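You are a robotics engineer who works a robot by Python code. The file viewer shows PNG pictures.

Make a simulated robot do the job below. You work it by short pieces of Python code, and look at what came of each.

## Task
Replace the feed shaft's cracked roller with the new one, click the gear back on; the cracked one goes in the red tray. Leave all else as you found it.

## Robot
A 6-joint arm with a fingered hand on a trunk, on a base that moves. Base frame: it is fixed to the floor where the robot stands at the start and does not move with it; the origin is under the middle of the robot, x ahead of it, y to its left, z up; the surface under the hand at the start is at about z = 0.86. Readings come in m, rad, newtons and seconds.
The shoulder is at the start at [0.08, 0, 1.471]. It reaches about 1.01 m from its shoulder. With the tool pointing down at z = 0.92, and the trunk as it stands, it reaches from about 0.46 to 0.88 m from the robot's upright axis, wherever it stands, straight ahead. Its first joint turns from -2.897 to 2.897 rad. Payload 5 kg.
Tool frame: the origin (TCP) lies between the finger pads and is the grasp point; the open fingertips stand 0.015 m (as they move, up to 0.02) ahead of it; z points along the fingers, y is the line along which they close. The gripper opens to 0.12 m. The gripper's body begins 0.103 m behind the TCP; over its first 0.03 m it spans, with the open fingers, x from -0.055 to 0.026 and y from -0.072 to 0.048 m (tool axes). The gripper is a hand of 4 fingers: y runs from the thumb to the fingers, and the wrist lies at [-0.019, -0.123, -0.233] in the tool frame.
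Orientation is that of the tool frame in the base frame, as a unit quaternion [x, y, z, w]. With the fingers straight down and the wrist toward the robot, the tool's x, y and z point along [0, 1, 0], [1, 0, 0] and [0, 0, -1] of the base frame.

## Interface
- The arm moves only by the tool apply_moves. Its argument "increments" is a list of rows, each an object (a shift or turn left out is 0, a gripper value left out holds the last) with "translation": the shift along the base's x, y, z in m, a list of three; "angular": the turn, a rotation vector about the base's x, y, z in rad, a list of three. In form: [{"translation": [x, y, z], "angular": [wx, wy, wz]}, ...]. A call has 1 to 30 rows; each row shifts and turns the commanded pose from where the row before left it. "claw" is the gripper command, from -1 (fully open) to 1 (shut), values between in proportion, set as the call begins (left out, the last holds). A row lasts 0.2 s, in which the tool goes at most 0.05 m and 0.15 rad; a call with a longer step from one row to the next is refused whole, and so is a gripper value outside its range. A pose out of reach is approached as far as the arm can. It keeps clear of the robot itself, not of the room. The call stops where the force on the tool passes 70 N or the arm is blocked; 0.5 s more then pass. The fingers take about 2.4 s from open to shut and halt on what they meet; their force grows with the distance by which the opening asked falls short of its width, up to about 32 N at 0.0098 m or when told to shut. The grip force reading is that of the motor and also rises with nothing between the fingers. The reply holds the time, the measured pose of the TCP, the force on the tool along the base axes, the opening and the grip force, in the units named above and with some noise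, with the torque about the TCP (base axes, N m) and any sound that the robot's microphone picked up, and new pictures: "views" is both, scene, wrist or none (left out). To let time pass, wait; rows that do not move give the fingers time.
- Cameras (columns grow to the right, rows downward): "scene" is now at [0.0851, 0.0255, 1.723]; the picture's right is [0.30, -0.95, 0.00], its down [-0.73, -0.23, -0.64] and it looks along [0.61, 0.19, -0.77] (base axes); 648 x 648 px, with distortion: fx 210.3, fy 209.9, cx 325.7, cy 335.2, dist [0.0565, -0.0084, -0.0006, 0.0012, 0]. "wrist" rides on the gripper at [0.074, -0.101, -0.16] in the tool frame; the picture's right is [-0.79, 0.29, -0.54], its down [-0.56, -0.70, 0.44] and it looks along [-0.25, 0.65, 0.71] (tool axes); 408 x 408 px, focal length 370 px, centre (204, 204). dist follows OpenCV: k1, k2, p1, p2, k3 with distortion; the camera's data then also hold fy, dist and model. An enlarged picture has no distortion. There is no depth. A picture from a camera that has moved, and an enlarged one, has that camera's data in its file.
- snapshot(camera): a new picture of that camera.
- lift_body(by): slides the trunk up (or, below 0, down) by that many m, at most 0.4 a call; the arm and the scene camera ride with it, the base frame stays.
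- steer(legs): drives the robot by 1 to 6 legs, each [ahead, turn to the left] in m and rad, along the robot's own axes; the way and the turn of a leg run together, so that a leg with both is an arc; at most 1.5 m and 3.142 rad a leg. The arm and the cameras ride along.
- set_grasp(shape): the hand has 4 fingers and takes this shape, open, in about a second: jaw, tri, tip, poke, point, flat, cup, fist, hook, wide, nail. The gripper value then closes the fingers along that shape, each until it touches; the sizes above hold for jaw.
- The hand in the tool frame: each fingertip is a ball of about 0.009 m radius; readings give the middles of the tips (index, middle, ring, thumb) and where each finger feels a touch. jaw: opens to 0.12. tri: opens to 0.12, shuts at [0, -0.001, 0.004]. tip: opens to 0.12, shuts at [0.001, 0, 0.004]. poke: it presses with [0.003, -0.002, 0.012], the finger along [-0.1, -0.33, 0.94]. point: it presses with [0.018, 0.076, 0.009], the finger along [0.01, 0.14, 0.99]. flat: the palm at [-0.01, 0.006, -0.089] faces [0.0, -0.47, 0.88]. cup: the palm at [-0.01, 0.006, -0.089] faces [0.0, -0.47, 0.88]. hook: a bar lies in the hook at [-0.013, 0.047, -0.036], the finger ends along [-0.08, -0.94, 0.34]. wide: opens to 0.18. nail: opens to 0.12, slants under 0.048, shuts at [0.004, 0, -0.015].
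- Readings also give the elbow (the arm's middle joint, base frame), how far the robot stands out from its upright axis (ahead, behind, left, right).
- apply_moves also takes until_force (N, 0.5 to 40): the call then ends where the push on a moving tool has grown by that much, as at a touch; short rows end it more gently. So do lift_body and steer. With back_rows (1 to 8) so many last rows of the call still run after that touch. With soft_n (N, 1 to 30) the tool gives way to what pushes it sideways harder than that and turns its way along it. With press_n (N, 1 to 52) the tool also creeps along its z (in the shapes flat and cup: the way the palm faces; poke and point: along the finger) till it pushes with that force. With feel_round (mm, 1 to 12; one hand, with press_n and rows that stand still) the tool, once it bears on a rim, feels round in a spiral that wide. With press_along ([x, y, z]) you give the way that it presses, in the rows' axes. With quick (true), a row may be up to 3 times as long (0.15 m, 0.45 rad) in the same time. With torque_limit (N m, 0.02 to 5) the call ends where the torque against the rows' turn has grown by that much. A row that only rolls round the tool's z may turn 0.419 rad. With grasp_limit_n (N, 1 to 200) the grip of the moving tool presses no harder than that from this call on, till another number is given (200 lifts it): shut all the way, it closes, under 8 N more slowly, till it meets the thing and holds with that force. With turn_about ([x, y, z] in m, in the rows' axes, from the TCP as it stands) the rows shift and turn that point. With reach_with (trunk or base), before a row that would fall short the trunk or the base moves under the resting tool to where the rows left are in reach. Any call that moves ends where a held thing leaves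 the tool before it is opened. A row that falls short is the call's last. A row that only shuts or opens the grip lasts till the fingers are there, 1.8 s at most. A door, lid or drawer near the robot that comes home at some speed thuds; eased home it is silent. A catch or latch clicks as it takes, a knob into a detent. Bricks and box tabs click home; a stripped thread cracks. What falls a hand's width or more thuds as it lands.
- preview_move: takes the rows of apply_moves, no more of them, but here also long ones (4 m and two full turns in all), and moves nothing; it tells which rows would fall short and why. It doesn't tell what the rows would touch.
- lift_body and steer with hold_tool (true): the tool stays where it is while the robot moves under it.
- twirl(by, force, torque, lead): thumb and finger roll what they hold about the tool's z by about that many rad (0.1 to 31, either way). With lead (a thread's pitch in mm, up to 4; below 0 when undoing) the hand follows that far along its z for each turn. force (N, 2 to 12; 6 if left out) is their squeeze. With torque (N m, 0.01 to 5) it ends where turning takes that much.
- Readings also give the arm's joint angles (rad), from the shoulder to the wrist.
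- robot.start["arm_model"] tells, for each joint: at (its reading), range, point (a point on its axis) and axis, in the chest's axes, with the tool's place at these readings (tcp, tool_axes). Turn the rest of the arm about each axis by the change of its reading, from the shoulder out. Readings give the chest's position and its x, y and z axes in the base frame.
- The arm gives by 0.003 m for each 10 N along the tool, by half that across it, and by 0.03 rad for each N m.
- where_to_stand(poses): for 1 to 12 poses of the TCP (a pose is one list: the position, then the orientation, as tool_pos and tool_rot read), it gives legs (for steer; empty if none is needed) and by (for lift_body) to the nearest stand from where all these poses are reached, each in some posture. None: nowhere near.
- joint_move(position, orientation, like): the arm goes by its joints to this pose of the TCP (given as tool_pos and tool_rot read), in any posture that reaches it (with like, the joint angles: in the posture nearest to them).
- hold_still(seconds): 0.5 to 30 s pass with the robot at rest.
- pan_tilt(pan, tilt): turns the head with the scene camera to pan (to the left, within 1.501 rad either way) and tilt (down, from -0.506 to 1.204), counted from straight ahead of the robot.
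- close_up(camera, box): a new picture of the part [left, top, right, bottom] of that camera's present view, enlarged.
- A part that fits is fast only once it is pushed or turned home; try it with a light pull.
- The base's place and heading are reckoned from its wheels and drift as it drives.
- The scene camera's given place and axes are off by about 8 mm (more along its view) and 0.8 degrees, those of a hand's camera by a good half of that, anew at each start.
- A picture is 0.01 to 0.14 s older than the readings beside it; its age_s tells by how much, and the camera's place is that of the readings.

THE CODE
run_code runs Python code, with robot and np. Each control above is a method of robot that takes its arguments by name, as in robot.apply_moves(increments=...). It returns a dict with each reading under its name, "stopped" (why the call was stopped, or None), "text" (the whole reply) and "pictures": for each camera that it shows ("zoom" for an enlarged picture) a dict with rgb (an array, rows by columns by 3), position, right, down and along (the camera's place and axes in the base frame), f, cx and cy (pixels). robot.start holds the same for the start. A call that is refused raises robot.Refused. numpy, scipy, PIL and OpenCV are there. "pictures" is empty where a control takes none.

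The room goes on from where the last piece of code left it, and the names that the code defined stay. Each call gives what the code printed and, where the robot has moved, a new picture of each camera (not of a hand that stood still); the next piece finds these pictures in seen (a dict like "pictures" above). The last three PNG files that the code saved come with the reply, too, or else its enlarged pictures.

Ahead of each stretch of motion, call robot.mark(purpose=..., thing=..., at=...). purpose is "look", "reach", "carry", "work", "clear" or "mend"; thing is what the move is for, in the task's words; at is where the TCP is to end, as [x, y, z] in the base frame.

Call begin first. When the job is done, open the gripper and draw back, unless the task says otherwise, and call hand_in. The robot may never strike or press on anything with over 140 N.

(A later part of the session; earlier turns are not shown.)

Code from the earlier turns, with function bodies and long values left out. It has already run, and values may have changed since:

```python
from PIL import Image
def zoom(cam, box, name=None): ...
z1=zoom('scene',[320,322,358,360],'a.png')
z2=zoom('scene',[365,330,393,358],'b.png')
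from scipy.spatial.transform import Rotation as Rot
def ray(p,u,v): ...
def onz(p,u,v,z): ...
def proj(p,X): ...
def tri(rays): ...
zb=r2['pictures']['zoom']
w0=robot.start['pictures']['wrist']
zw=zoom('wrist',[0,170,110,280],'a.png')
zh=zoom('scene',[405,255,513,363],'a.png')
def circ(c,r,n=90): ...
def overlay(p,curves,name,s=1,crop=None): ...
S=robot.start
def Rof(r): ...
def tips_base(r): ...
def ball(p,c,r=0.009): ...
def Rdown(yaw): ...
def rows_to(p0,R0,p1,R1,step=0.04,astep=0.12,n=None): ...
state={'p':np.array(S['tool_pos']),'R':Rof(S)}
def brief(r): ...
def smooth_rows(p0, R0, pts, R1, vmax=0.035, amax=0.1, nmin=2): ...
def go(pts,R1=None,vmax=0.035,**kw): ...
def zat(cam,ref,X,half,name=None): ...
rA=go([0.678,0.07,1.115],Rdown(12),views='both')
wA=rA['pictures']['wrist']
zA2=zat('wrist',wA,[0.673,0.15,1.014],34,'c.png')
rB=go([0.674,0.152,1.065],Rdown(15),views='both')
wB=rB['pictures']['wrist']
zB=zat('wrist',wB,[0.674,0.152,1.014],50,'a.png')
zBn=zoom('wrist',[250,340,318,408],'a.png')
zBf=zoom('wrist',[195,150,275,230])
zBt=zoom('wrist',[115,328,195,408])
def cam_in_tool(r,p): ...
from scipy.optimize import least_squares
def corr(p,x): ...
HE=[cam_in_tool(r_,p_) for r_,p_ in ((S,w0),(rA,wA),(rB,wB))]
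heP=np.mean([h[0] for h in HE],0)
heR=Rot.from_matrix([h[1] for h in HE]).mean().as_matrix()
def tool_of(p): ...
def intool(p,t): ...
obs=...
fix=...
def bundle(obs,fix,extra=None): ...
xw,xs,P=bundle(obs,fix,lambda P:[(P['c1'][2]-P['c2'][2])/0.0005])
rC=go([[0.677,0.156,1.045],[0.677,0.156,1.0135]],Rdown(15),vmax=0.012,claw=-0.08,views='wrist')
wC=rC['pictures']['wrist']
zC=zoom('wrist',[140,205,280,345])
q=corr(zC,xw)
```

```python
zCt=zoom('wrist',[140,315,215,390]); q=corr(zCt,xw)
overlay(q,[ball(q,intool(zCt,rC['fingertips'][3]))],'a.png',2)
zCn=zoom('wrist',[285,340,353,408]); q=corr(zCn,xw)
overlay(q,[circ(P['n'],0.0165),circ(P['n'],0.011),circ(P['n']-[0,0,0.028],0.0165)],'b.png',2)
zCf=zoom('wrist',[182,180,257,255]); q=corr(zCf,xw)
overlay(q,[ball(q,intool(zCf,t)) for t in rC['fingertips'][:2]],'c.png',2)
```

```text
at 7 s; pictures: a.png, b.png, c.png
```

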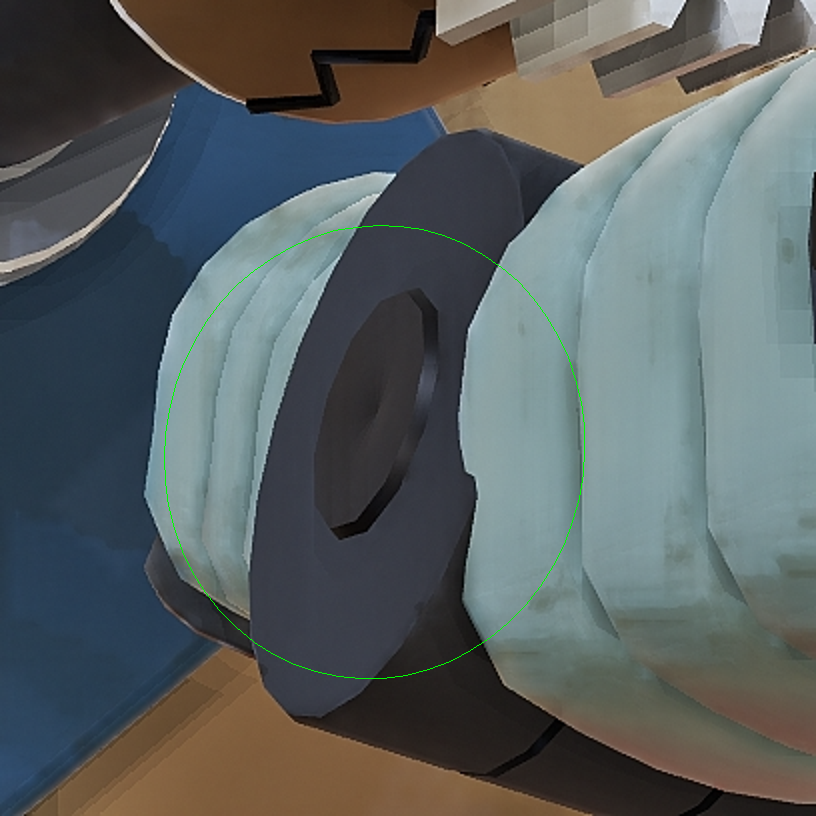

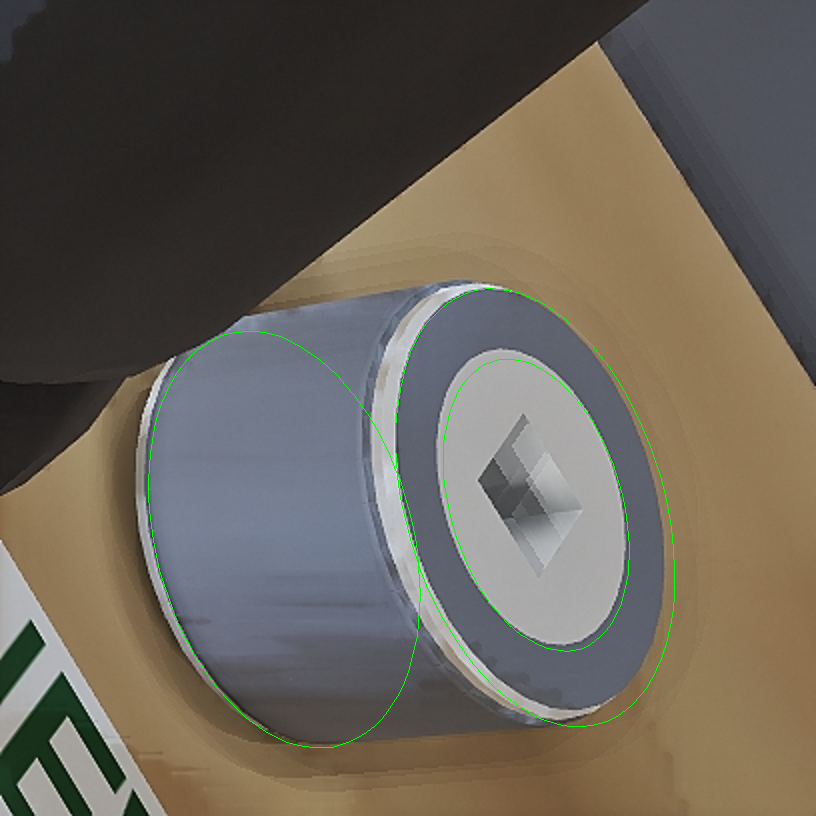

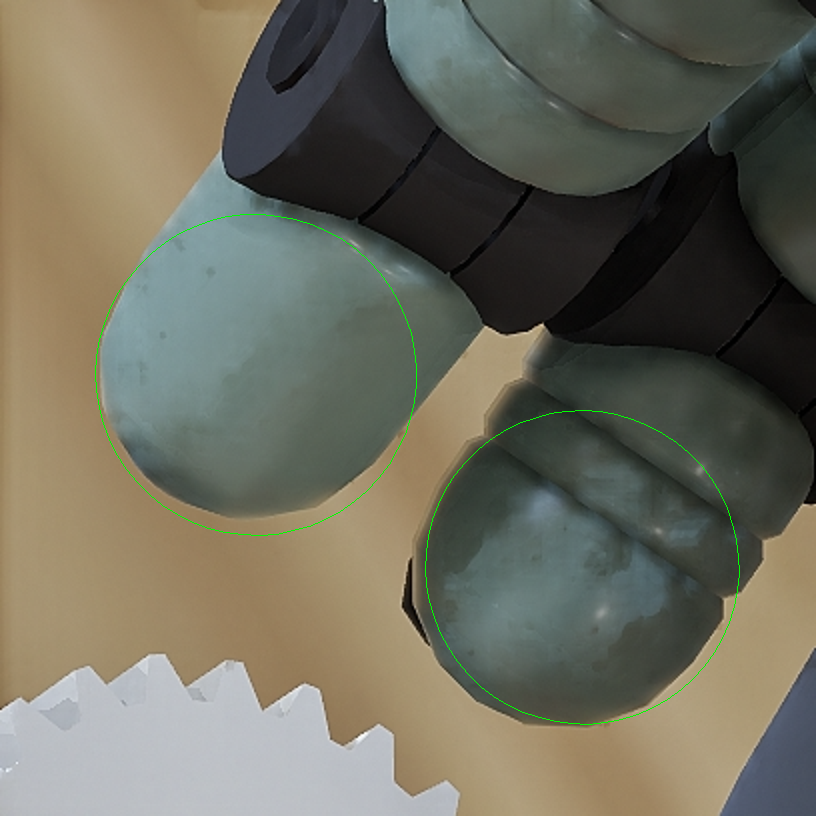

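```python
robot.mark(purpose='reach',thing='gear',at=[0.677,0.156,1.0125])
state['p']=state['p']+[0,-0.0005,-0.0012]
rD=robot.apply_moves(increments=[{'translation':[0,-0.0005,-0.0012]}]+[{'translation':[0,0,0]}]*5,claw=1,grasp_limit_n=25,views='wrist')
print(rD['text']); wD=rD['pictures']['wrist']; print(tool_of(wD)[0])
zD=zoom('wrist',[140,205,280,345])
q=corr(zD,xw)
overlay(q,[ball(q,intool(zD,t)) for t in np.array(rD['fingertips'])[[0,1,3]]]+[circ(P['g'],0.021),circ(P['g'],0.003),circ(P['g']-[0,0,0.012],0.021)],'a.png',2)
```

```text
t: 8.7
tool_pos: [0.6776, 0.1566, 1.0142]
tool_rot: [0.608, 0.794, -0.003, 0.002]
contact_force: [3.0, 0.0, 1.2]
mean force: [0.45, 0.1, 0.04]
wrist_torque: [-0.02, 0.03, 0.01]
grip_width: 0.0327
gripper_force: 18.2
shape: tri
fingertips: [[0.0104, 0.0225, 0.0054], [-0.0122, 0.022, 0.0049], [-0.0324, -0.008, -0.0648], [0.0003, -0.0344, 0.0041]]
touch: [[0.0097, 0.0148, 0.0043], [-0.0091, 0.0139, 0.0049], -, [0.0024, -0.0247, 0.0036]]
joint angles: [-0.213, 0.401, 0.0, 1.658, 0.03, -1.429, -0.047]
elbow: [0.2694, 0.0401, 1.1071]
joints allow a turn about the tool's z of: [1.745, -2.269]
trunk travel left (down, up): [-0.75, 0.09]
robot x, y, heading: [0.0028, 0.0029, 0.007]
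stands out: [0.748, 0.3, 0.338, 0.338]
chest position: [-0.0222, -0.0004, 1.4739]
chest axes: [[0.9999, -0.0003, 0.0146], [0.0003, 1.0, -0.0001], [-0.0146, 0.0001, 0.9999]]
head pan, tilt: [0.307, 0.894]
[0.6759 0.1568 1.0133]
at 9 s; pictures: scene, wrist, a.png
```

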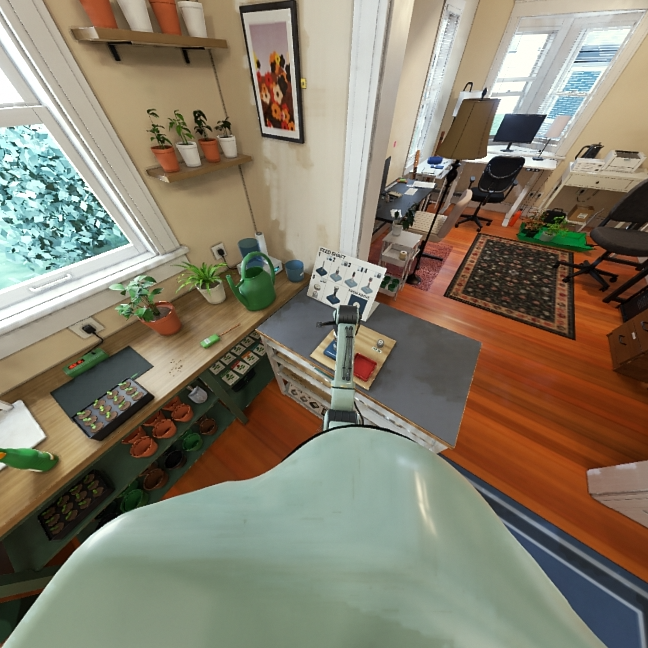

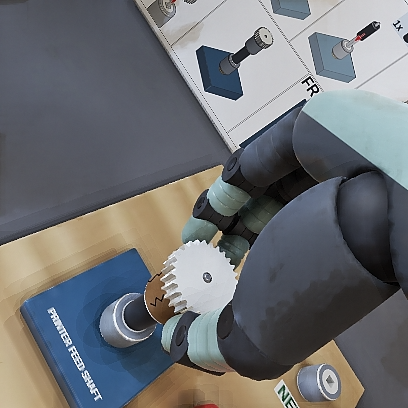

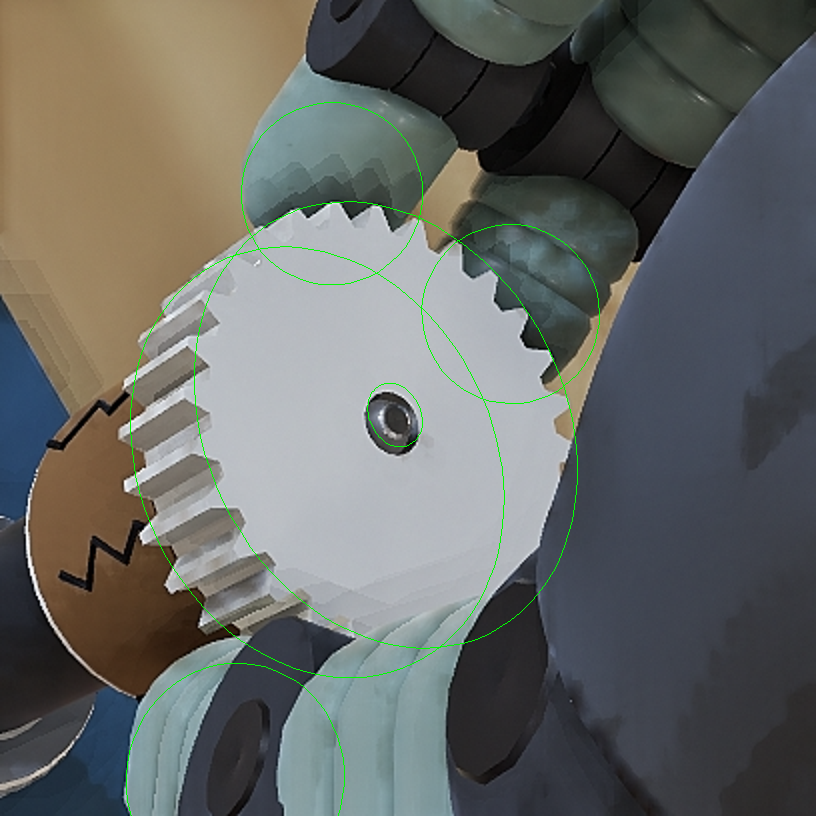

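```python
def ray_tool(p,u,v,x=None):
    q=corr(p,xw if x is None else x); o,d=ray(q,u,v); t,R=tool_of(p); return R.T@(o-t),R.T@d
o,d=ray_tool(zD,391/2-.5,423/2-.5)
for z in (0,-0.002,-0.004,-0.006,-0.008,-0.01): print(z,o+d*(z-o[2])/d[2])
o,d=ray_tool(zC,384/2-.5,424/2-.5)
for z in (0,-0.004,-0.008): print('C',z,o+d*(z-o[2])/d[2])
print(rD.keys())
zD2=zoom('wrist',[150,225,250,325]); Image.fromarray(zD2['rgb']).resize((1020,1020),Image.BICUBIC).save('a.png')
print(tri([ray(corr(zA2,xw),176.3,144.3),ray(corr(zB,xw),197,159),ray(corr(zC,xw),191.5,211.5),ray(corr(zD,xw),195,211)]))
print(zD2['position'],zD['position'],zD2['age_s'],zD['age_s'])
```

```text
0 [-0.0011  0.0001  0.    ]
-0.002 [-0.0002 -0.0012 -0.002 ]
-0.004 [ 0.0008 -0.0025 -0.004 ]
-0.006 [ 0.0017 -0.0038 -0.006 ]
-0.008 [ 0.0026 -0.0051 -0.008 ]
-0.01 [ 0.0036 -0.0064 -0.01  ]
C 0 [-0.0005 -0.0004  0.    ]
C -0.004 [ 0.0014 -0.003  -0.004 ]
C -0.008 [ 0.0032 -0.0056 -0.008 ]
dict_keys(['stopped', 'text', 't', 'tool_pos', 'tool_rot', 'contact_force', 'mean force', 'wrist_torque', 'grip_width', 'gripper_force', 'shape', 'fingertips', 'touch', 'joint angles', 'elbow', "joints allow a turn about the tool's z of", 'trunk travel left (down, up)', 'robot x, y, heading', 'stands out', 'chest position', 'chest axes', 'head pan, tilt', 'pictures'])
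(array([0.6769, 0.1562, 1.0137]), [np.float64(0.0006770634442493086), np.float64(0.0006773757121106099), np.float64(0.0007821471204641607), np.float64(0.0007672742009940153)])
[0.5589 0.2023 1.1732] [0.5589 0.2023 1.1732] 0.039 0.039
at 9 s; pictures: a.png
```

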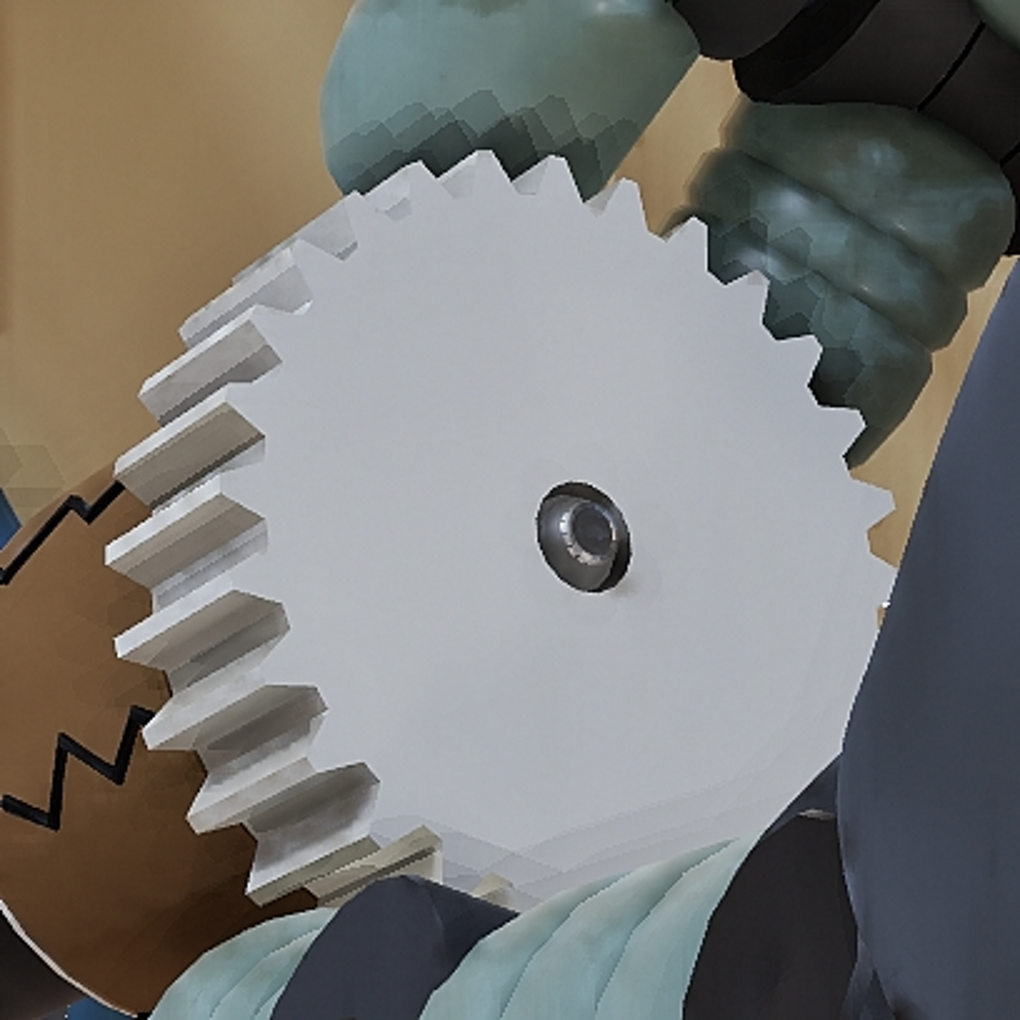

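```python
robot.mark(purpose='reach',thing='gear',at=[0.677,0.156,1.0185])
Z={'translation':[0,0,0]}
r=robot.apply_moves(increments=[Z]+[{'translation':[0,0,0.002]}]*3,grasp_limit_n=1.5); brief(r); print(r['fingertips'],r.get('touch'))
state['p']=state['p']+[0,0,0.006]
rE=robot.apply_moves(increments=[Z]*2,grasp_limit_n=25,views='wrist')
print(rE['text']); wE=rE['pictures']['wrist']; print(tool_of(wE)[0])
zE=zoom('wrist',[140,205,280,345])
q=corr(zE,xw)
overlay(q,[ball(q,intool(zE,t)) for t in np.array(rE['fingertips'])[[0,1,3]]]+[circ(P['g'],0.021),circ(P['g'],0.003)],'a.png',2)
```

```text
t 10.0 pos [0.6765, 0.1564, 1.018] rv [-0.49  0.16 15.11] F [1.5, -0.2, -3.6] T [-0.01, -0.01, 0.0] w 0.0323 gf 2.0 stop None
[[0.0104, 0.0225, 0.0054], [-0.0115, 0.0218, 0.0051], [-0.032, -0.0068, -0.0732], [0.0003, -0.0324, 0.0035]] [[0.0094, 0.0159, 0.0051], [-0.0091, 0.0152, 0.0053], None, [0.0023, -0.024, 0.003]]
t: 10.9
tool_pos: [0.6766, 0.1568, 1.0183]
tool_rot: [0.608, 0.794, -0.004, 0.002]
contact_force: [0.5, -0.8, -3.2]
mean force: [0.5, -0.63, -3.88]
wrist_torque: [-0.02, 0.0, 0.05]
grip_width: 0.0279
gripper_force: 25.1
shape: tri
fingertips: [[0.0113, 0.0209, 0.0053], [-0.0121, 0.0199, 0.0043], [-0.0332, -0.0063, -0.0762], [-0.0011, -0.0311, 0.0027]]
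touch: [[0.0095, 0.0148, 0.005], [-0.0102, 0.0143, 0.0041], -, [0.0011, -0.0248, 0.0028]]
joint angles: [-0.211, 0.407, 0.0, 1.665, 0.03, -1.443, -0.049]
elbow: [0.2732, 0.0416, 1.1144]
joints allow a turn about the tool's z of: [1.571, -2.269]
trunk travel left (down, up): [-0.75, 0.09]
robot x, y, heading: [0.0028, 0.0029, 0.007]
stands out: [0.748, 0.3, 0.338, 0.338]
chest position: [-0.0215, 0.0011, 1.4733]
chest axes: [[0.9999, -0.0003, 0.0145], [0.0003, 1.0, -0.0001], [-0.0145, 0.0001, 0.9999]]
head pan, tilt: [0.307, 0.894]
[0.6759 0.1564 1.0186]
at 11 s; pictures: scene, wrist, a.png
```

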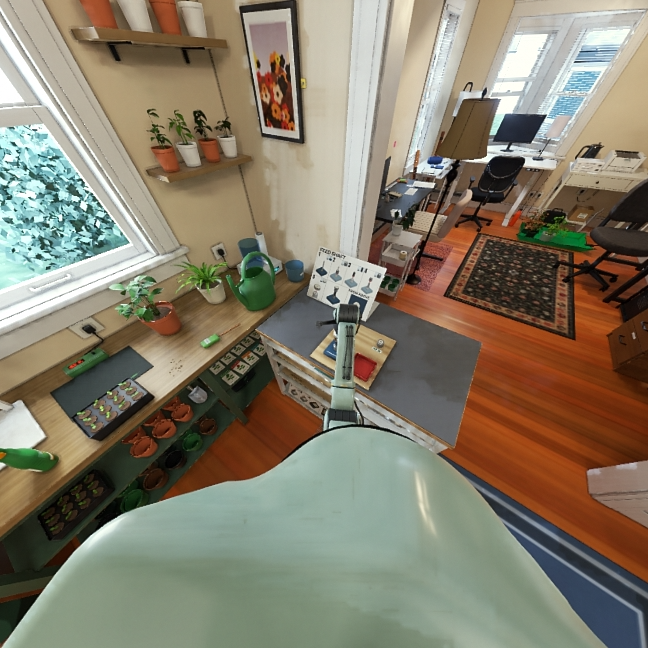

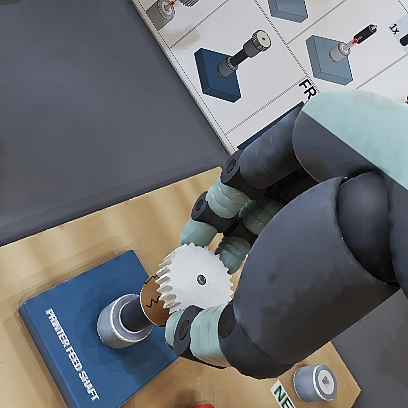

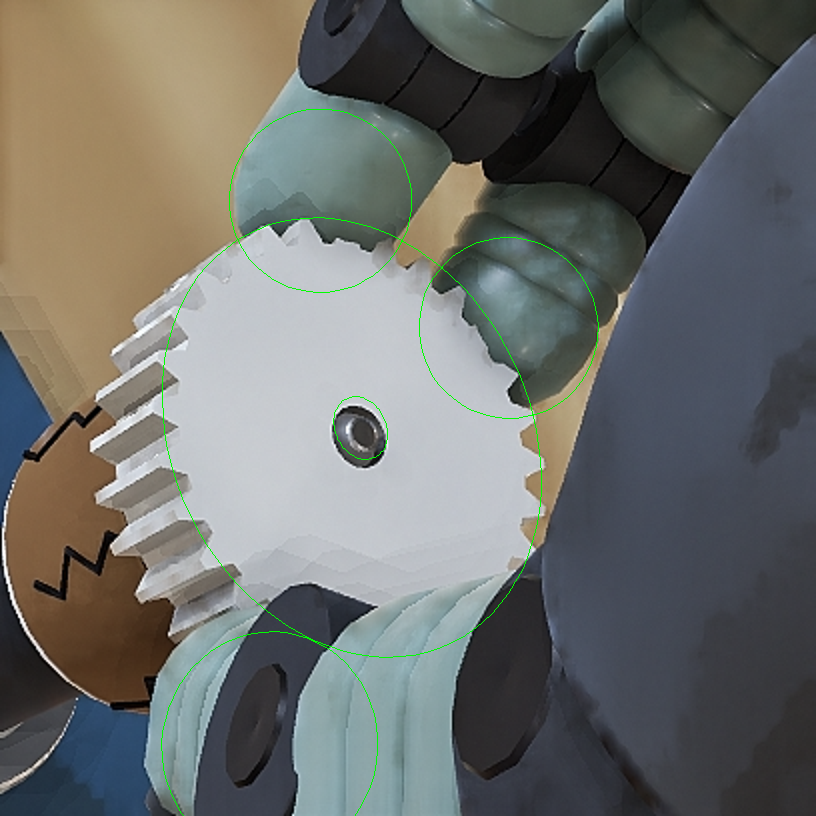

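```python
robot.mark(purpose='work',thing='gear',at=[0.677,0.156,1.037])
rF=robot.apply_moves(increments=[{'translation':[0,0,0.003]}]*6,until_force=30,views='wrist')
print(rF['text']); wF=rF['pictures']['wrist']; print(tool_of(wF)[0])
if not rF['stopped']: state['p']=state['p']+[0,0,0.018]
zF=zoom('wrist',[110,205,270,365]); Image.fromarray(zF['rgb']).resize((816,816),Image.BICUBIC).save('a.png')
```

```text
t: 12.4
tool_pos: [0.6751, 0.1572, 1.0387]
tool_rot: [0.608, 0.794, -0.004, 0.002]
contact_force: [-0.2, -0.1, -0.3]
wrist_torque: [0.02, -0.02, 0.0]
grip_width: 0.0289
gripper_force: 17.3
shape: tri
fingertips: [[0.0125, 0.0203, 0.0051], [-0.0123, 0.0206, 0.0055], [-0.0331, -0.0055, -0.0784], [0.0, -0.0313, 0.0035]]
touch: [[0.0098, 0.0149, 0.0046], [-0.0093, 0.0141, 0.0051], -, [0.0011, -0.0244, 0.0029]]
joint angles: [-0.211, 0.424, 0.0, 1.695, 0.03, -1.492, -0.047]
elbow: [0.2783, 0.0421, 1.1172]
joints allow a turn about the tool's z of: [1.571, -1.92]
trunk travel left (down, up): [-0.75, 0.09]
robot x, y, heading: [0.0028, 0.0029, 0.007]
stands out: [0.747, 0.3, 0.338, 0.338]
chest position: [-0.0218, 0.001, 1.4733]
chest axes: [[0.9999, -0.0003, 0.0147], [0.0003, 1.0, 0.0], [-0.0147, 0.0, 0.9999]]
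head pan, tilt: [0.307, 0.894]
heard: pop
[0.6771 0.1575 1.04  ]
at 12 s; pictures: scene, wrist, a.png
```

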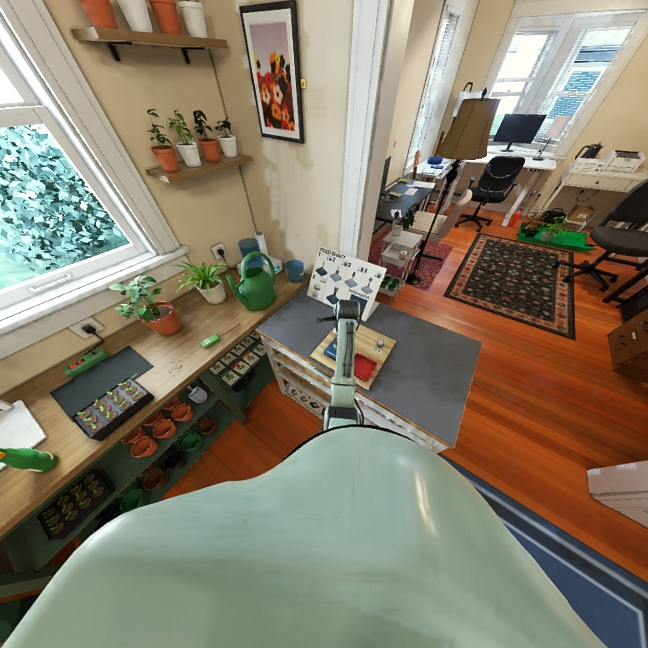

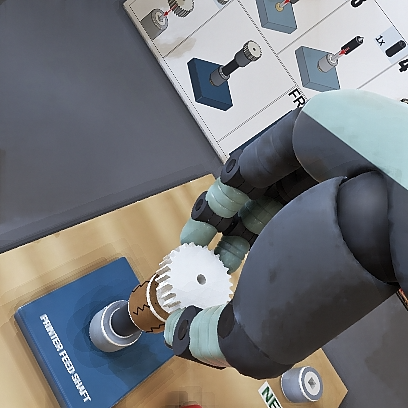

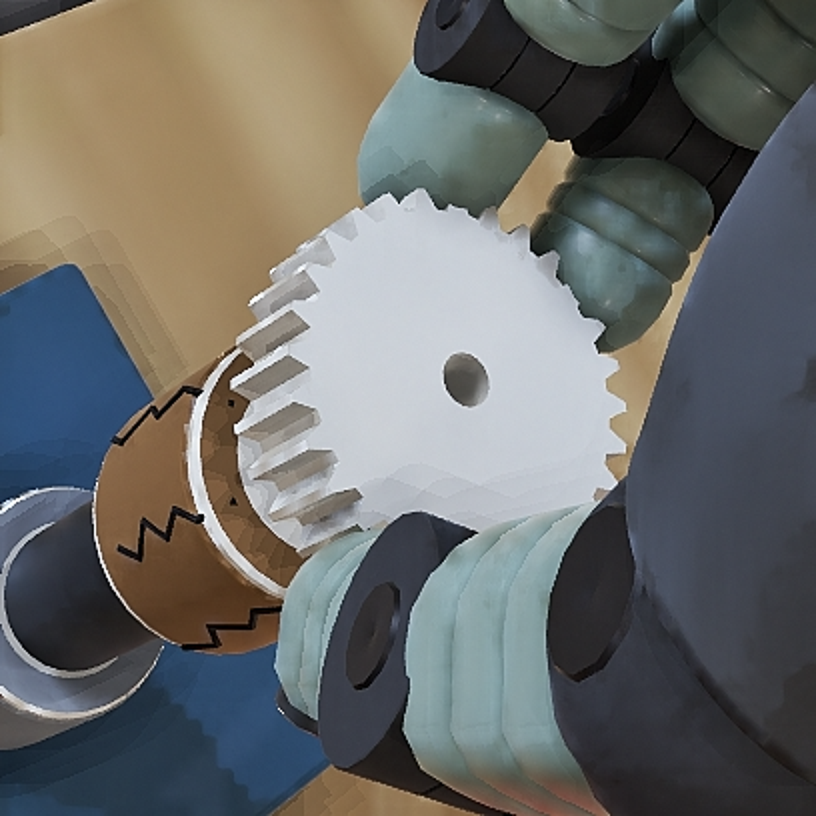

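```python
robot.mark(purpose='carry',thing='gear',at=[0.78,0.055,0.889])
state['p']=tool_of(wF)[0]*0.5+np.array(rF['tool_pos'])*0.5
rG=go([[0.682,0.150,1.052],[0.72,0.112,1.05],[0.765,0.068,1.01],[0.78,0.055,0.96],[0.78,0.055,0.903]],Rdown(22),views='wrist')
wG=rG['pictures']['wrist']
zGn=zat('wrist',wG,P['n'],40)
rH=robot.apply_moves(increments=[{'translation':[0,0,-0.002]}]*12,until_force=2.5,views='both')
print(rH['text']); wH=rH['pictures']['wrist']; print(tool_of(wH)[0])
zH=zoom('wrist',[110,205,270,365]); Image.fromarray(zH['rgb']).resize((816,816),Image.BICUBIC).save('a.png')
zHs=zoom('scene',[320,312,380,372],'b.png')
```

```text
t 14.9 pos [0.7799, 0.0547, 0.9023] rv [-0.24 -0.08 21.76] F [-0.2, 0.3, -0.4] T [0.02, 0.0, 0.01] w 0.0271 gf 25.1 stop None
t: 17.2
tool_pos: [0.7805, 0.0544, 0.888]
tool_rot: [0.561, 0.828, -0.001, 0.002]
contact_force: [-0.4, 0.5, -0.3]
wrist_torque: [0.01, 0.0, 0.01]
grip_width: 0.0281
gripper_force: 21.5
shape: tri
fingertips: [[0.0116, 0.0188, 0.0051], [-0.0123, 0.0206, 0.0055], [-0.0331, -0.0055, -0.0784], [-0.001, -0.0303, 0.0043]]
touch: [[0.0112, 0.0143, 0.0049], [-0.0096, 0.0138, 0.0053], -, [0.0011, -0.0255, 0.003]]
joint angles: [0.012, 0.632, 0.0, 0.883, 0.286, -0.939, -0.496]
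elbow: [0.351, -0.0029, 1.1647]
joints allow a turn about the tool's z of: [1.571, -0.698]
trunk travel left (down, up): [-0.75, 0.09]
robot x, y, heading: [0.0028, 0.0029, 0.007]
stands out: [0.85, 0.3, 0.338, 0.338]
chest position: [-0.0216, 0.0002, 1.4727]
chest axes: [[0.9999, -0.0003, 0.0149], [0.0003, 1.0, 0.0], [-0.0149, 0.0, 0.9999]]
head pan, tilt: [0.307, 0.894]
stopped in row 9: the force on the tool changed by as much as was asked; the commanded pose now lies on the row's line, as far along as the tool got
[0.7793 0.0547 0.8881]
at 17 s; pictures: scene, wrist, a.png, b.png
```

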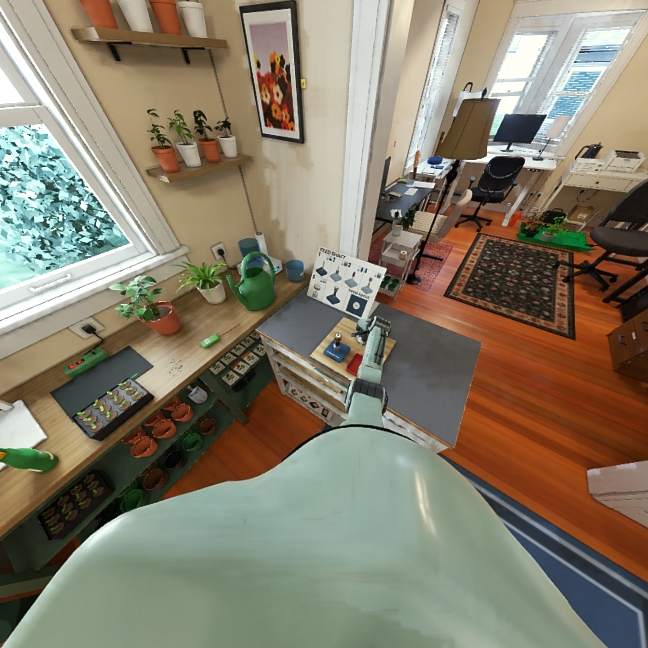

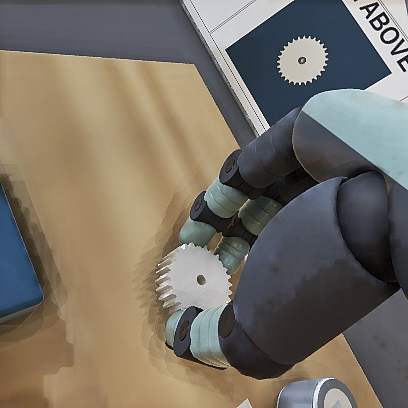

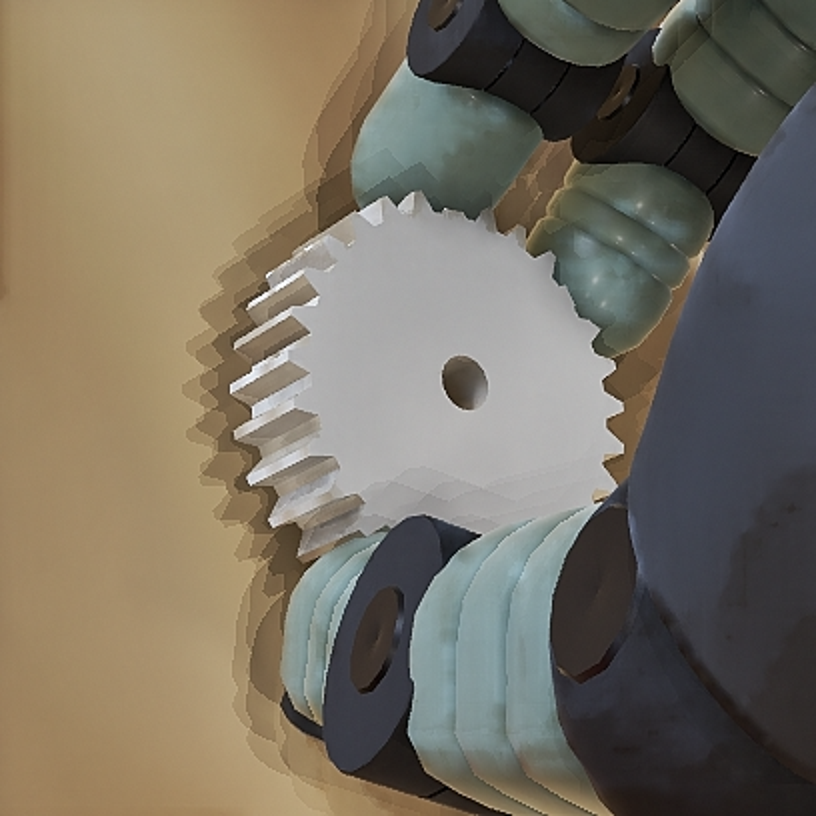

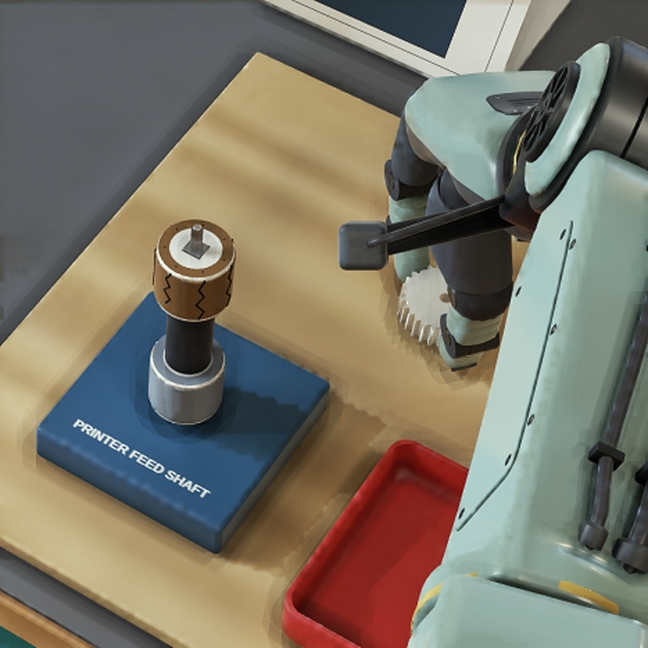

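```python
zS=zoom('scene',[328,325,348,345],'a.png')
tD,RD=tool_of(wD); tE,RE=tool_of(wE); tH,RH=tool_of(wH)
tD=(tD+rD['tool_pos'])/2; tE=(tE+rE['tool_pos'])/2
obs+= [('g','w',zC,191.5,211.5,.003),('g','w',zD,195,211,.003),('g','w',zE,179,218,.003),('n','w',zCn,265,247.5,.002),('c1','w',wH,194,64,.004)]
fix2=fix+[('w',zCf,intool(zCf,rC['fingertips'][0]),128,181,.004),('w',zCf,intool(zCf,rC['fingertips'][1]),284,284,.004)]
def extra(P):
    a=RD.T@(P['g']-tD); b=RE.T@(P['g']-tE)
    return [(P['c1'][2]-P['c2'][2])/0.0005,(a[0]-0.0)/0.001,(a[1]+0.0047)/0.0008,(b[0]-0.0)/0.001,(b[1]+0.0052)/0.0008,(P['c1'][2]-0.8732)/0.0008]
xw,xs,P=bundle(obs,fix2,extra)
print(RD.T@(P['g']-tD),RE.T@(P['g']-tE))
```

```text
w [-0.0002  0.0025 -0.004  -0.0005  0.0024  0.0074] [0.0009 0.0009 0.0011 0.0036 0.0031 0.002 ]
s [-0.0015 -0.001  -0.0186  0.0012 -0.0049  0.0016] [0.0035 0.0032 0.0027 0.0033 0.0035 0.0035]
b2 [0.7068 0.0956 0.89  ] [0.0029 0.0014 0.0049]
c1 [0.9236 0.1842 0.8732] [0.0019 0.0012 0.0008]
c2 [ 0.8324 -0.1198  0.8733] [0.0017 0.0014 0.0009]
g [0.6721 0.1561 1.0185] [0.0005 0.0004 0.0011]
n [ 0.7788 -0.0415  0.9031] [0.0013 0.0009 0.0014]
[ 0.4 -1.  -0.6  1.9 -0.6  0.2  0.6 -0.1 -0.4 -0.1 -0.6 -0.2  0.1 -0.5
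  0.4  0.3 -0.7  0.2 -0.5 -0.7  0.6  0.4  0.8 -0.1 -0.1  0.   0.1 -0.1
  0.1  1.8  0.7 -0.8  0.3 -1.   0.3  0.5 -0.6 -0.2 -0.7 -0.5 -0.7 -0.2
  0.5  0.2  1.  -0.6 -0.1  0.   0.3 -1.1 -0.1  0.6  0.   0.7  1.4  0. ]
[ 0.0006 -0.0047 -0.0047] [ 0.0007 -0.0041  0.    ]
at 17 s; pictures: a.png
```

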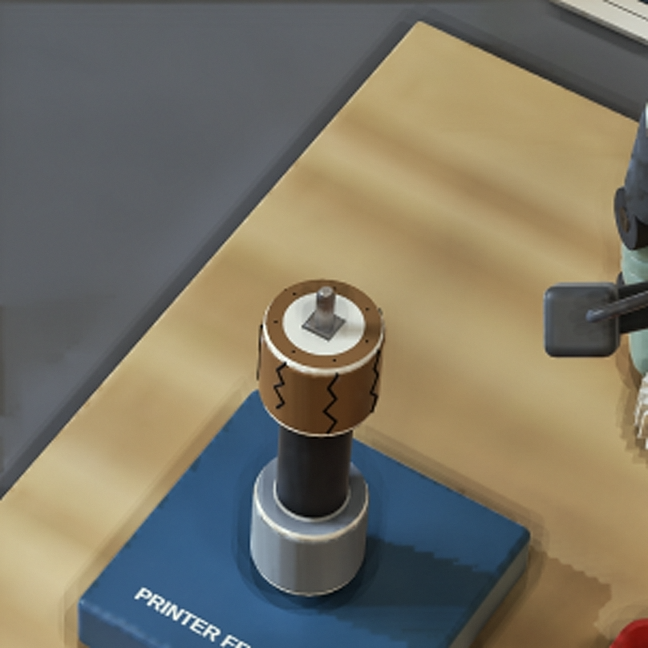

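```python
robot.mark(purpose='clear',thing='gear',at=[0.78,0.055,0.93])
r=robot.apply_moves(increments=[Z],claw=-0.03,views='wrist'); brief(r); print(r['fingertips'])
wI=r['pictures']['wrist']; rI=r
zI=zoom('wrist',[150,230,250,330],'a.png')
state['p']=np.array([0.780,0.0546,0.888]); 
robot.mark(purpose='reach',thing='cracked roller',at=[0.6725,0.156,1.045])
rJ=go([[0.78,0.055,0.95],[0.768,0.066,1.015],[0.73,0.102,1.052],[0.69,0.14,1.055],[0.6725,0.156,1.047]],Rdown(15),views='both')
wJ=rJ['pictures']['wrist']; print(tool_of(wJ)[0])
zJ=zat('wrist',corr(wJ,xw),[0.6721,0.1561,1.006],34,'b.png')
zJs=zoom('scene',[335,315,385,365],'c.png')
```

```text
t 19.7 pos [0.7811, 0.0543, 0.887] rv [-0.24 -0.08 21.76] F [-0.7, 0.2, 0.1] T [0.03, -0.02, 0.01] w 0.0622 gf 0.1 stop None
[[0.0119, 0.0399, 0.0047], [-0.0113, 0.0395, 0.0047], [-0.0328, -0.01, -0.0654], [-0.0004, -0.0411, 0.0031]]
t 22.5 pos [0.6736, 0.1546, 1.0448] rv [-0.49  0.   15.11] F [0.4, 0.8, 0.8] T [-0.02, -0.01, 0.01] w 0.062 gf 0.1 stop None
[0.6735 0.1537 1.0448]
at 23 s; pictures: scene, wrist, a.png, b.png, c.png
```

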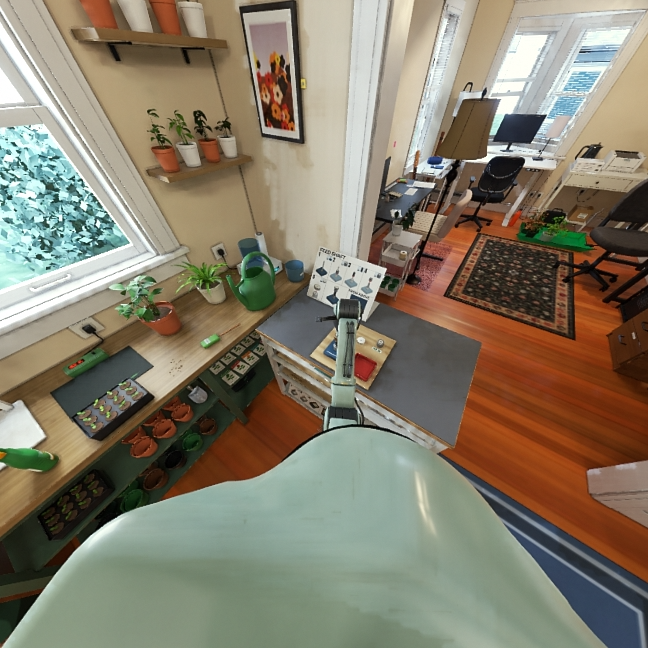

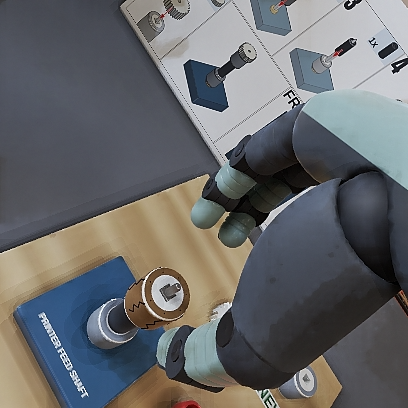

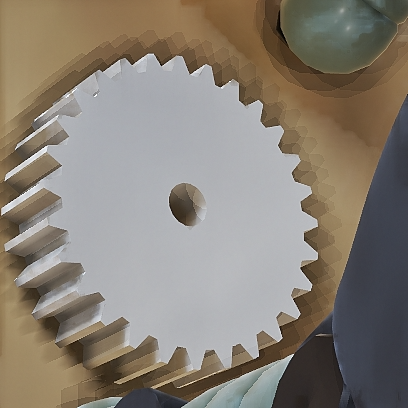

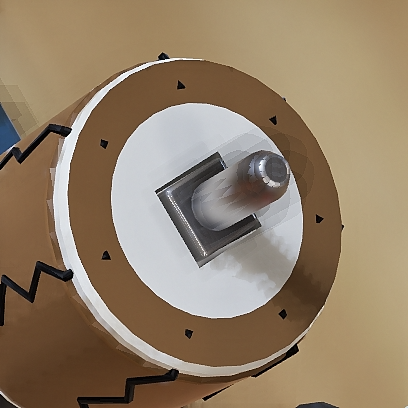

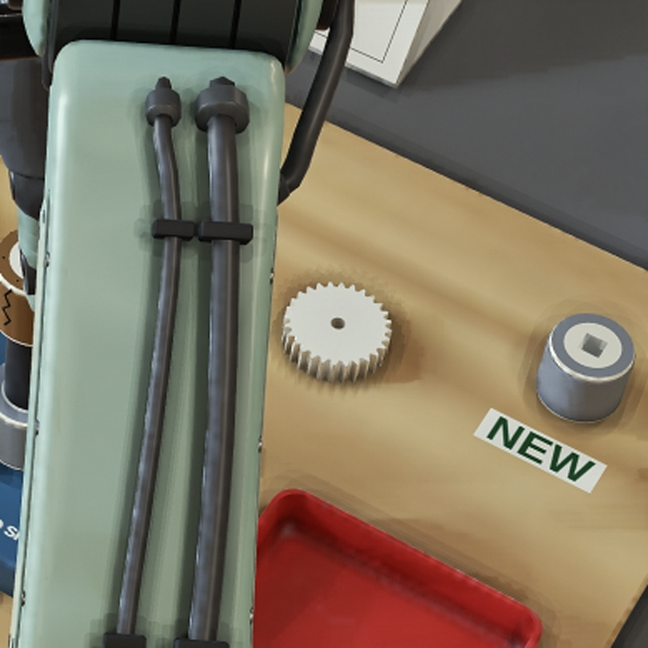

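```python
def square(p,uv,z):
    Q=np.array([onz(p,u,v,z) for u,v in uv]); c=Q.mean(0); E=np.roll(Q,-1,0)-Q
    a=np.degrees(np.arctan2(E[:,1],E[:,0])); m=np.degrees(np.angle(np.exp(4j*np.radians(a)).sum()))/4
    print('centre',c,'sides',np.linalg.norm(E,axis=1)*1000,'angles',np.round((a+45)%90-45,1),'mean',round(m,2)); return c,m
square(corr(zJ,xw),[(155,191),(218,151),(262,226),(199,268)],1.006)
square(corr(zCn,xw),np.array([(523,413),(583,507),(541,577),(478,480)])/2-.5,0.903)
square(corr(zBn,xw),[(244,197),(270,241),(248,270),(219,226)],0.903)
square(corr(zS,xs),[(302,326),(322,308),(347,321),(327,340)],1.006)
q=corr(zJ,xw)
c=onz(q,208.5,209,1.006)
overlay(q,[circ(c,0.011),circ(c,0.016),circ(c-[0,0,0.0015],0.017),circ(c+[0,0,0.012],0.0014),circ(c,0.0028)],'a.png',2)
for z in (1.004,1.005,1.006,1.007): print(onz(q,208.5,209,z))
print('gear',onz(corr(zI,xw),187.5,204.5,0.8852), onz(corr(zJs,xs),338,323,0.8852))
print('newroller scene',onz(corr(zJs,xs),594,344,0.903))
for n,(u,v) in dict(t1=(342,318),t2=(464,376),t3=(402,481),t4=(277,408)).items(): print(n,onz(corr(zb,xs),u,v,0.895))
```

```text
centre [0.6721 0.1554 1.006 ] sides [8.9804 9.0167 9.0554 8.9449] angles [-16.6 -16.9 -17.1 -17.4] mean -16.97
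centre [ 0.7791 -0.0412  0.903 ] sides [8.8259 8.7111 9.0381 8.8424] angles [-15.8 -14.9 -15.  -16.3] mean -15.5
centre [ 0.7792 -0.0421  0.903 ] sides [8.9367 8.3104 9.2541 8.9626] angles [-18.3 -16.8 -14.2 -18.8] mean -17.02
centre [0.6717 0.1554 1.006 ] sides [8.5595 8.0977 8.8112 8.2609] angles [-23.9 -17.2 -22.7 -19.1] mean -20.75
[0.6732 0.155  1.004 ]
[0.6726 0.1552 1.005 ]
[0.672  0.1554 1.006 ]
[0.6714 0.1556 1.007 ]
gear [0.773  0.054  0.8852] [0.7743 0.0555 0.8852]
newroller scene [ 0.7795 -0.0421  0.903 ]
t1 [0.6807 0.059  0.895 ]
t2 [ 0.6555 -0.0437  0.895 ]
t3 [ 0.551  -0.0143  0.895 ]
t4 [0.5832 0.0885 0.895 ]
at 23 s; pictures: a.png
```

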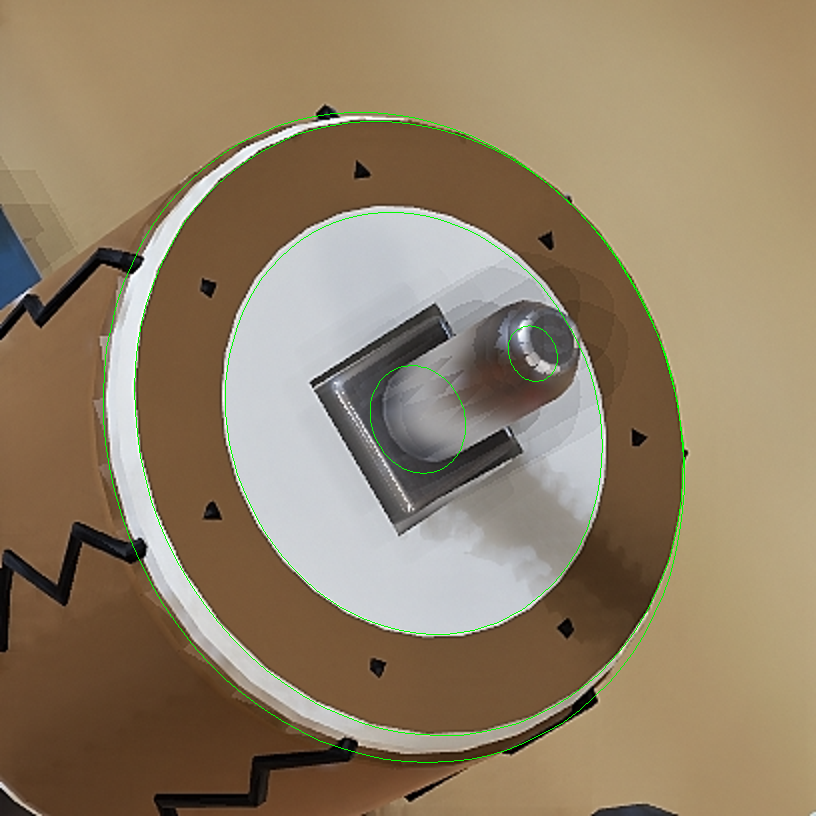

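```python
def meas(r):
    w=r['pictures'].get('wrist')
    return (np.array(r['tool_pos'])+tool_of(w)[0])/2 if w is not None else np.array(r['tool_pos'])
robot.mark(purpose='reach',thing='cracked roller',at=[0.672,0.1555,1.0])
state['p']=0.3*state['p']+0.7*meas(rJ)
rK0=go([[0.6722,0.1555,1.025],[0.6722,0.1555,0.9995]],vmax=0.014,claw=0.15,views='wrist')
print(meas(rK0))
rK=robot.apply_moves(increments=[Z],claw=1,grasp_limit_n=12,views='wrist'); print(rK['text']); print(meas(rK))
wK=rK['pictures']['wrist']
zK=zoom('wrist',[165,225,265,325]); q=corr(zK,xw)
overlay(q,[circ([0.6721,0.1556,1.006],0.016),circ([0.6721,0.1556,1.006],0.011)],'a.png',2)
```

```text
t 23.9 pos [0.672, 0.1569, 1.001] rv [-0.24  0.08 14.95] F [-0.2, 0.2, -0.3] T [0.03, -0.01, -0.03] w 0.0502 gf 0.0 stop None
[0.672  0.1567 1.0003]
t: 25.8
tool_pos: [0.6725, 0.1569, 1.0012]
tool_rot: [0.609, 0.793, -0.002, 0.003]
contact_force: [2.5, 1.3, -0.3]
mean force: [0.96, 0.5, 0.28]
wrist_torque: [0.05, -0.05, -0.03]
grip_width: 0.0239
gripper_force: 11.9
shape: tri
fingertips: [[0.0125, 0.0192, 0.005], [-0.0116, 0.0196, 0.0041], [-0.0335, -0.0085, -0.0722], [-0.0002, -0.0237, 0.0036]]
touch: [[0.0091, 0.0129, 0.0051], [-0.0098, 0.014, 0.0037], -, [-0.0005, -0.0167, 0.0029]]
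joint angles: [-0.215, 0.377, 0.0, 1.651, 0.028, -1.396, -0.044]
elbow: [0.2608, 0.0385, 1.1091]
joints allow a turn about the tool's z of: [1.745, -2.094]
trunk travel left (down, up): [-0.75, 0.09]
robot x, y, heading: [0.0028, 0.0029, 0.007]
stands out: [0.744, 0.3, 0.338, 0.338]
chest position: [-0.0213, 0.0005, 1.4727]
chest axes: [[0.9999, -0.0003, 0.0147], [0.0003, 1.0, -0.0002], [-0.0147, 0.0002, 0.9999]]
head pan, tilt: [0.307, 0.894]
[0.6726 0.1567 1.0005]
at 26 s; pictures: scene, wrist, a.png
```

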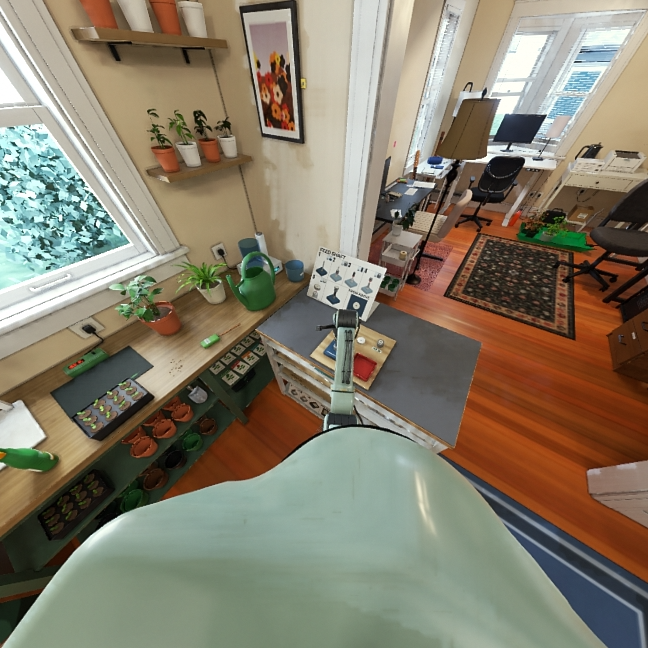

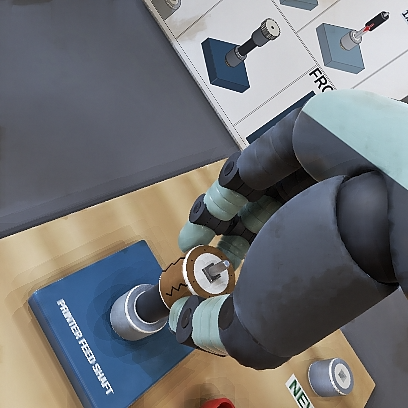

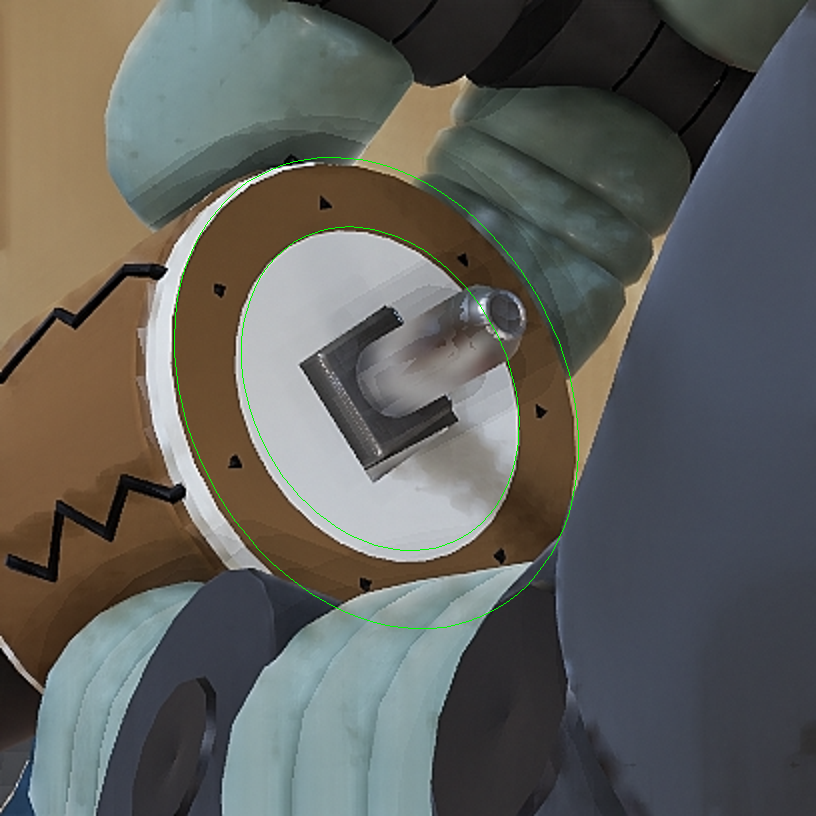

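```python
robot.mark(purpose='work',thing='cracked roller',at=[0.6725,0.156,1.053])
rL=robot.apply_moves(increments=[{'translation':[0.0004,0,0.004]}]+[{'translation':[0,0,0.005]}]*10,until_force=15,views='wrist')
print(rL['text']); print(meas(rL)); wL=rL['pictures']['wrist']
if not rL['stopped']: state['p']=state['p']+[0.0004,0,0.054]
zL=zoom('wrist',[110,220,250,360]); Image.fromarray(zL['rgb']).resize((816,816),Image.BICUBIC).save('a.png')
zL2=zoom('wrist',[175,237,243,305],'b.png')
```

```text
t: 28.4
tool_pos: [0.6721, 0.1571, 1.0543]
tool_rot: [0.609, 0.793, -0.002, 0.003]
contact_force: [0.0, 0.4, -1.3]
wrist_torque: [-0.02, -0.03, 0.02]
grip_width: 0.0237
gripper_force: 12.3
shape: tri
fingertips: [[0.0125, 0.0192, 0.005], [-0.0116, 0.0196, 0.0041], [-0.033, -0.0049, -0.0766], [-0.0002, -0.0237, 0.0036]]
touch: [[0.0098, 0.0131, 0.0051], [-0.0085, 0.0136, 0.0038], -, [0.0004, -0.0174, 0.0032]]
joint angles: [-0.215, 0.431, 0.0, 1.737, 0.026, -1.536, -0.04]
elbow: [0.2793, 0.0452, 1.1167]
joints allow a turn about the tool's z of: [1.396, -1.745]
trunk travel left (down, up): [-0.75, 0.09]
robot x, y, heading: [0.0028, 0.0029, 0.007]
stands out: [0.743, 0.3, 0.338, 0.338]
chest position: [-0.0216, 0.0003, 1.4727]
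chest axes: [[0.9999, -0.0004, 0.0149], [0.0004, 1.0, -0.0001], [-0.0149, 0.0001, 0.9999]]
head pan, tilt: [0.307, 0.894]
[0.6716 0.1568 1.0546]
at 28 s; pictures: scene, wrist, a.png, b.png
```

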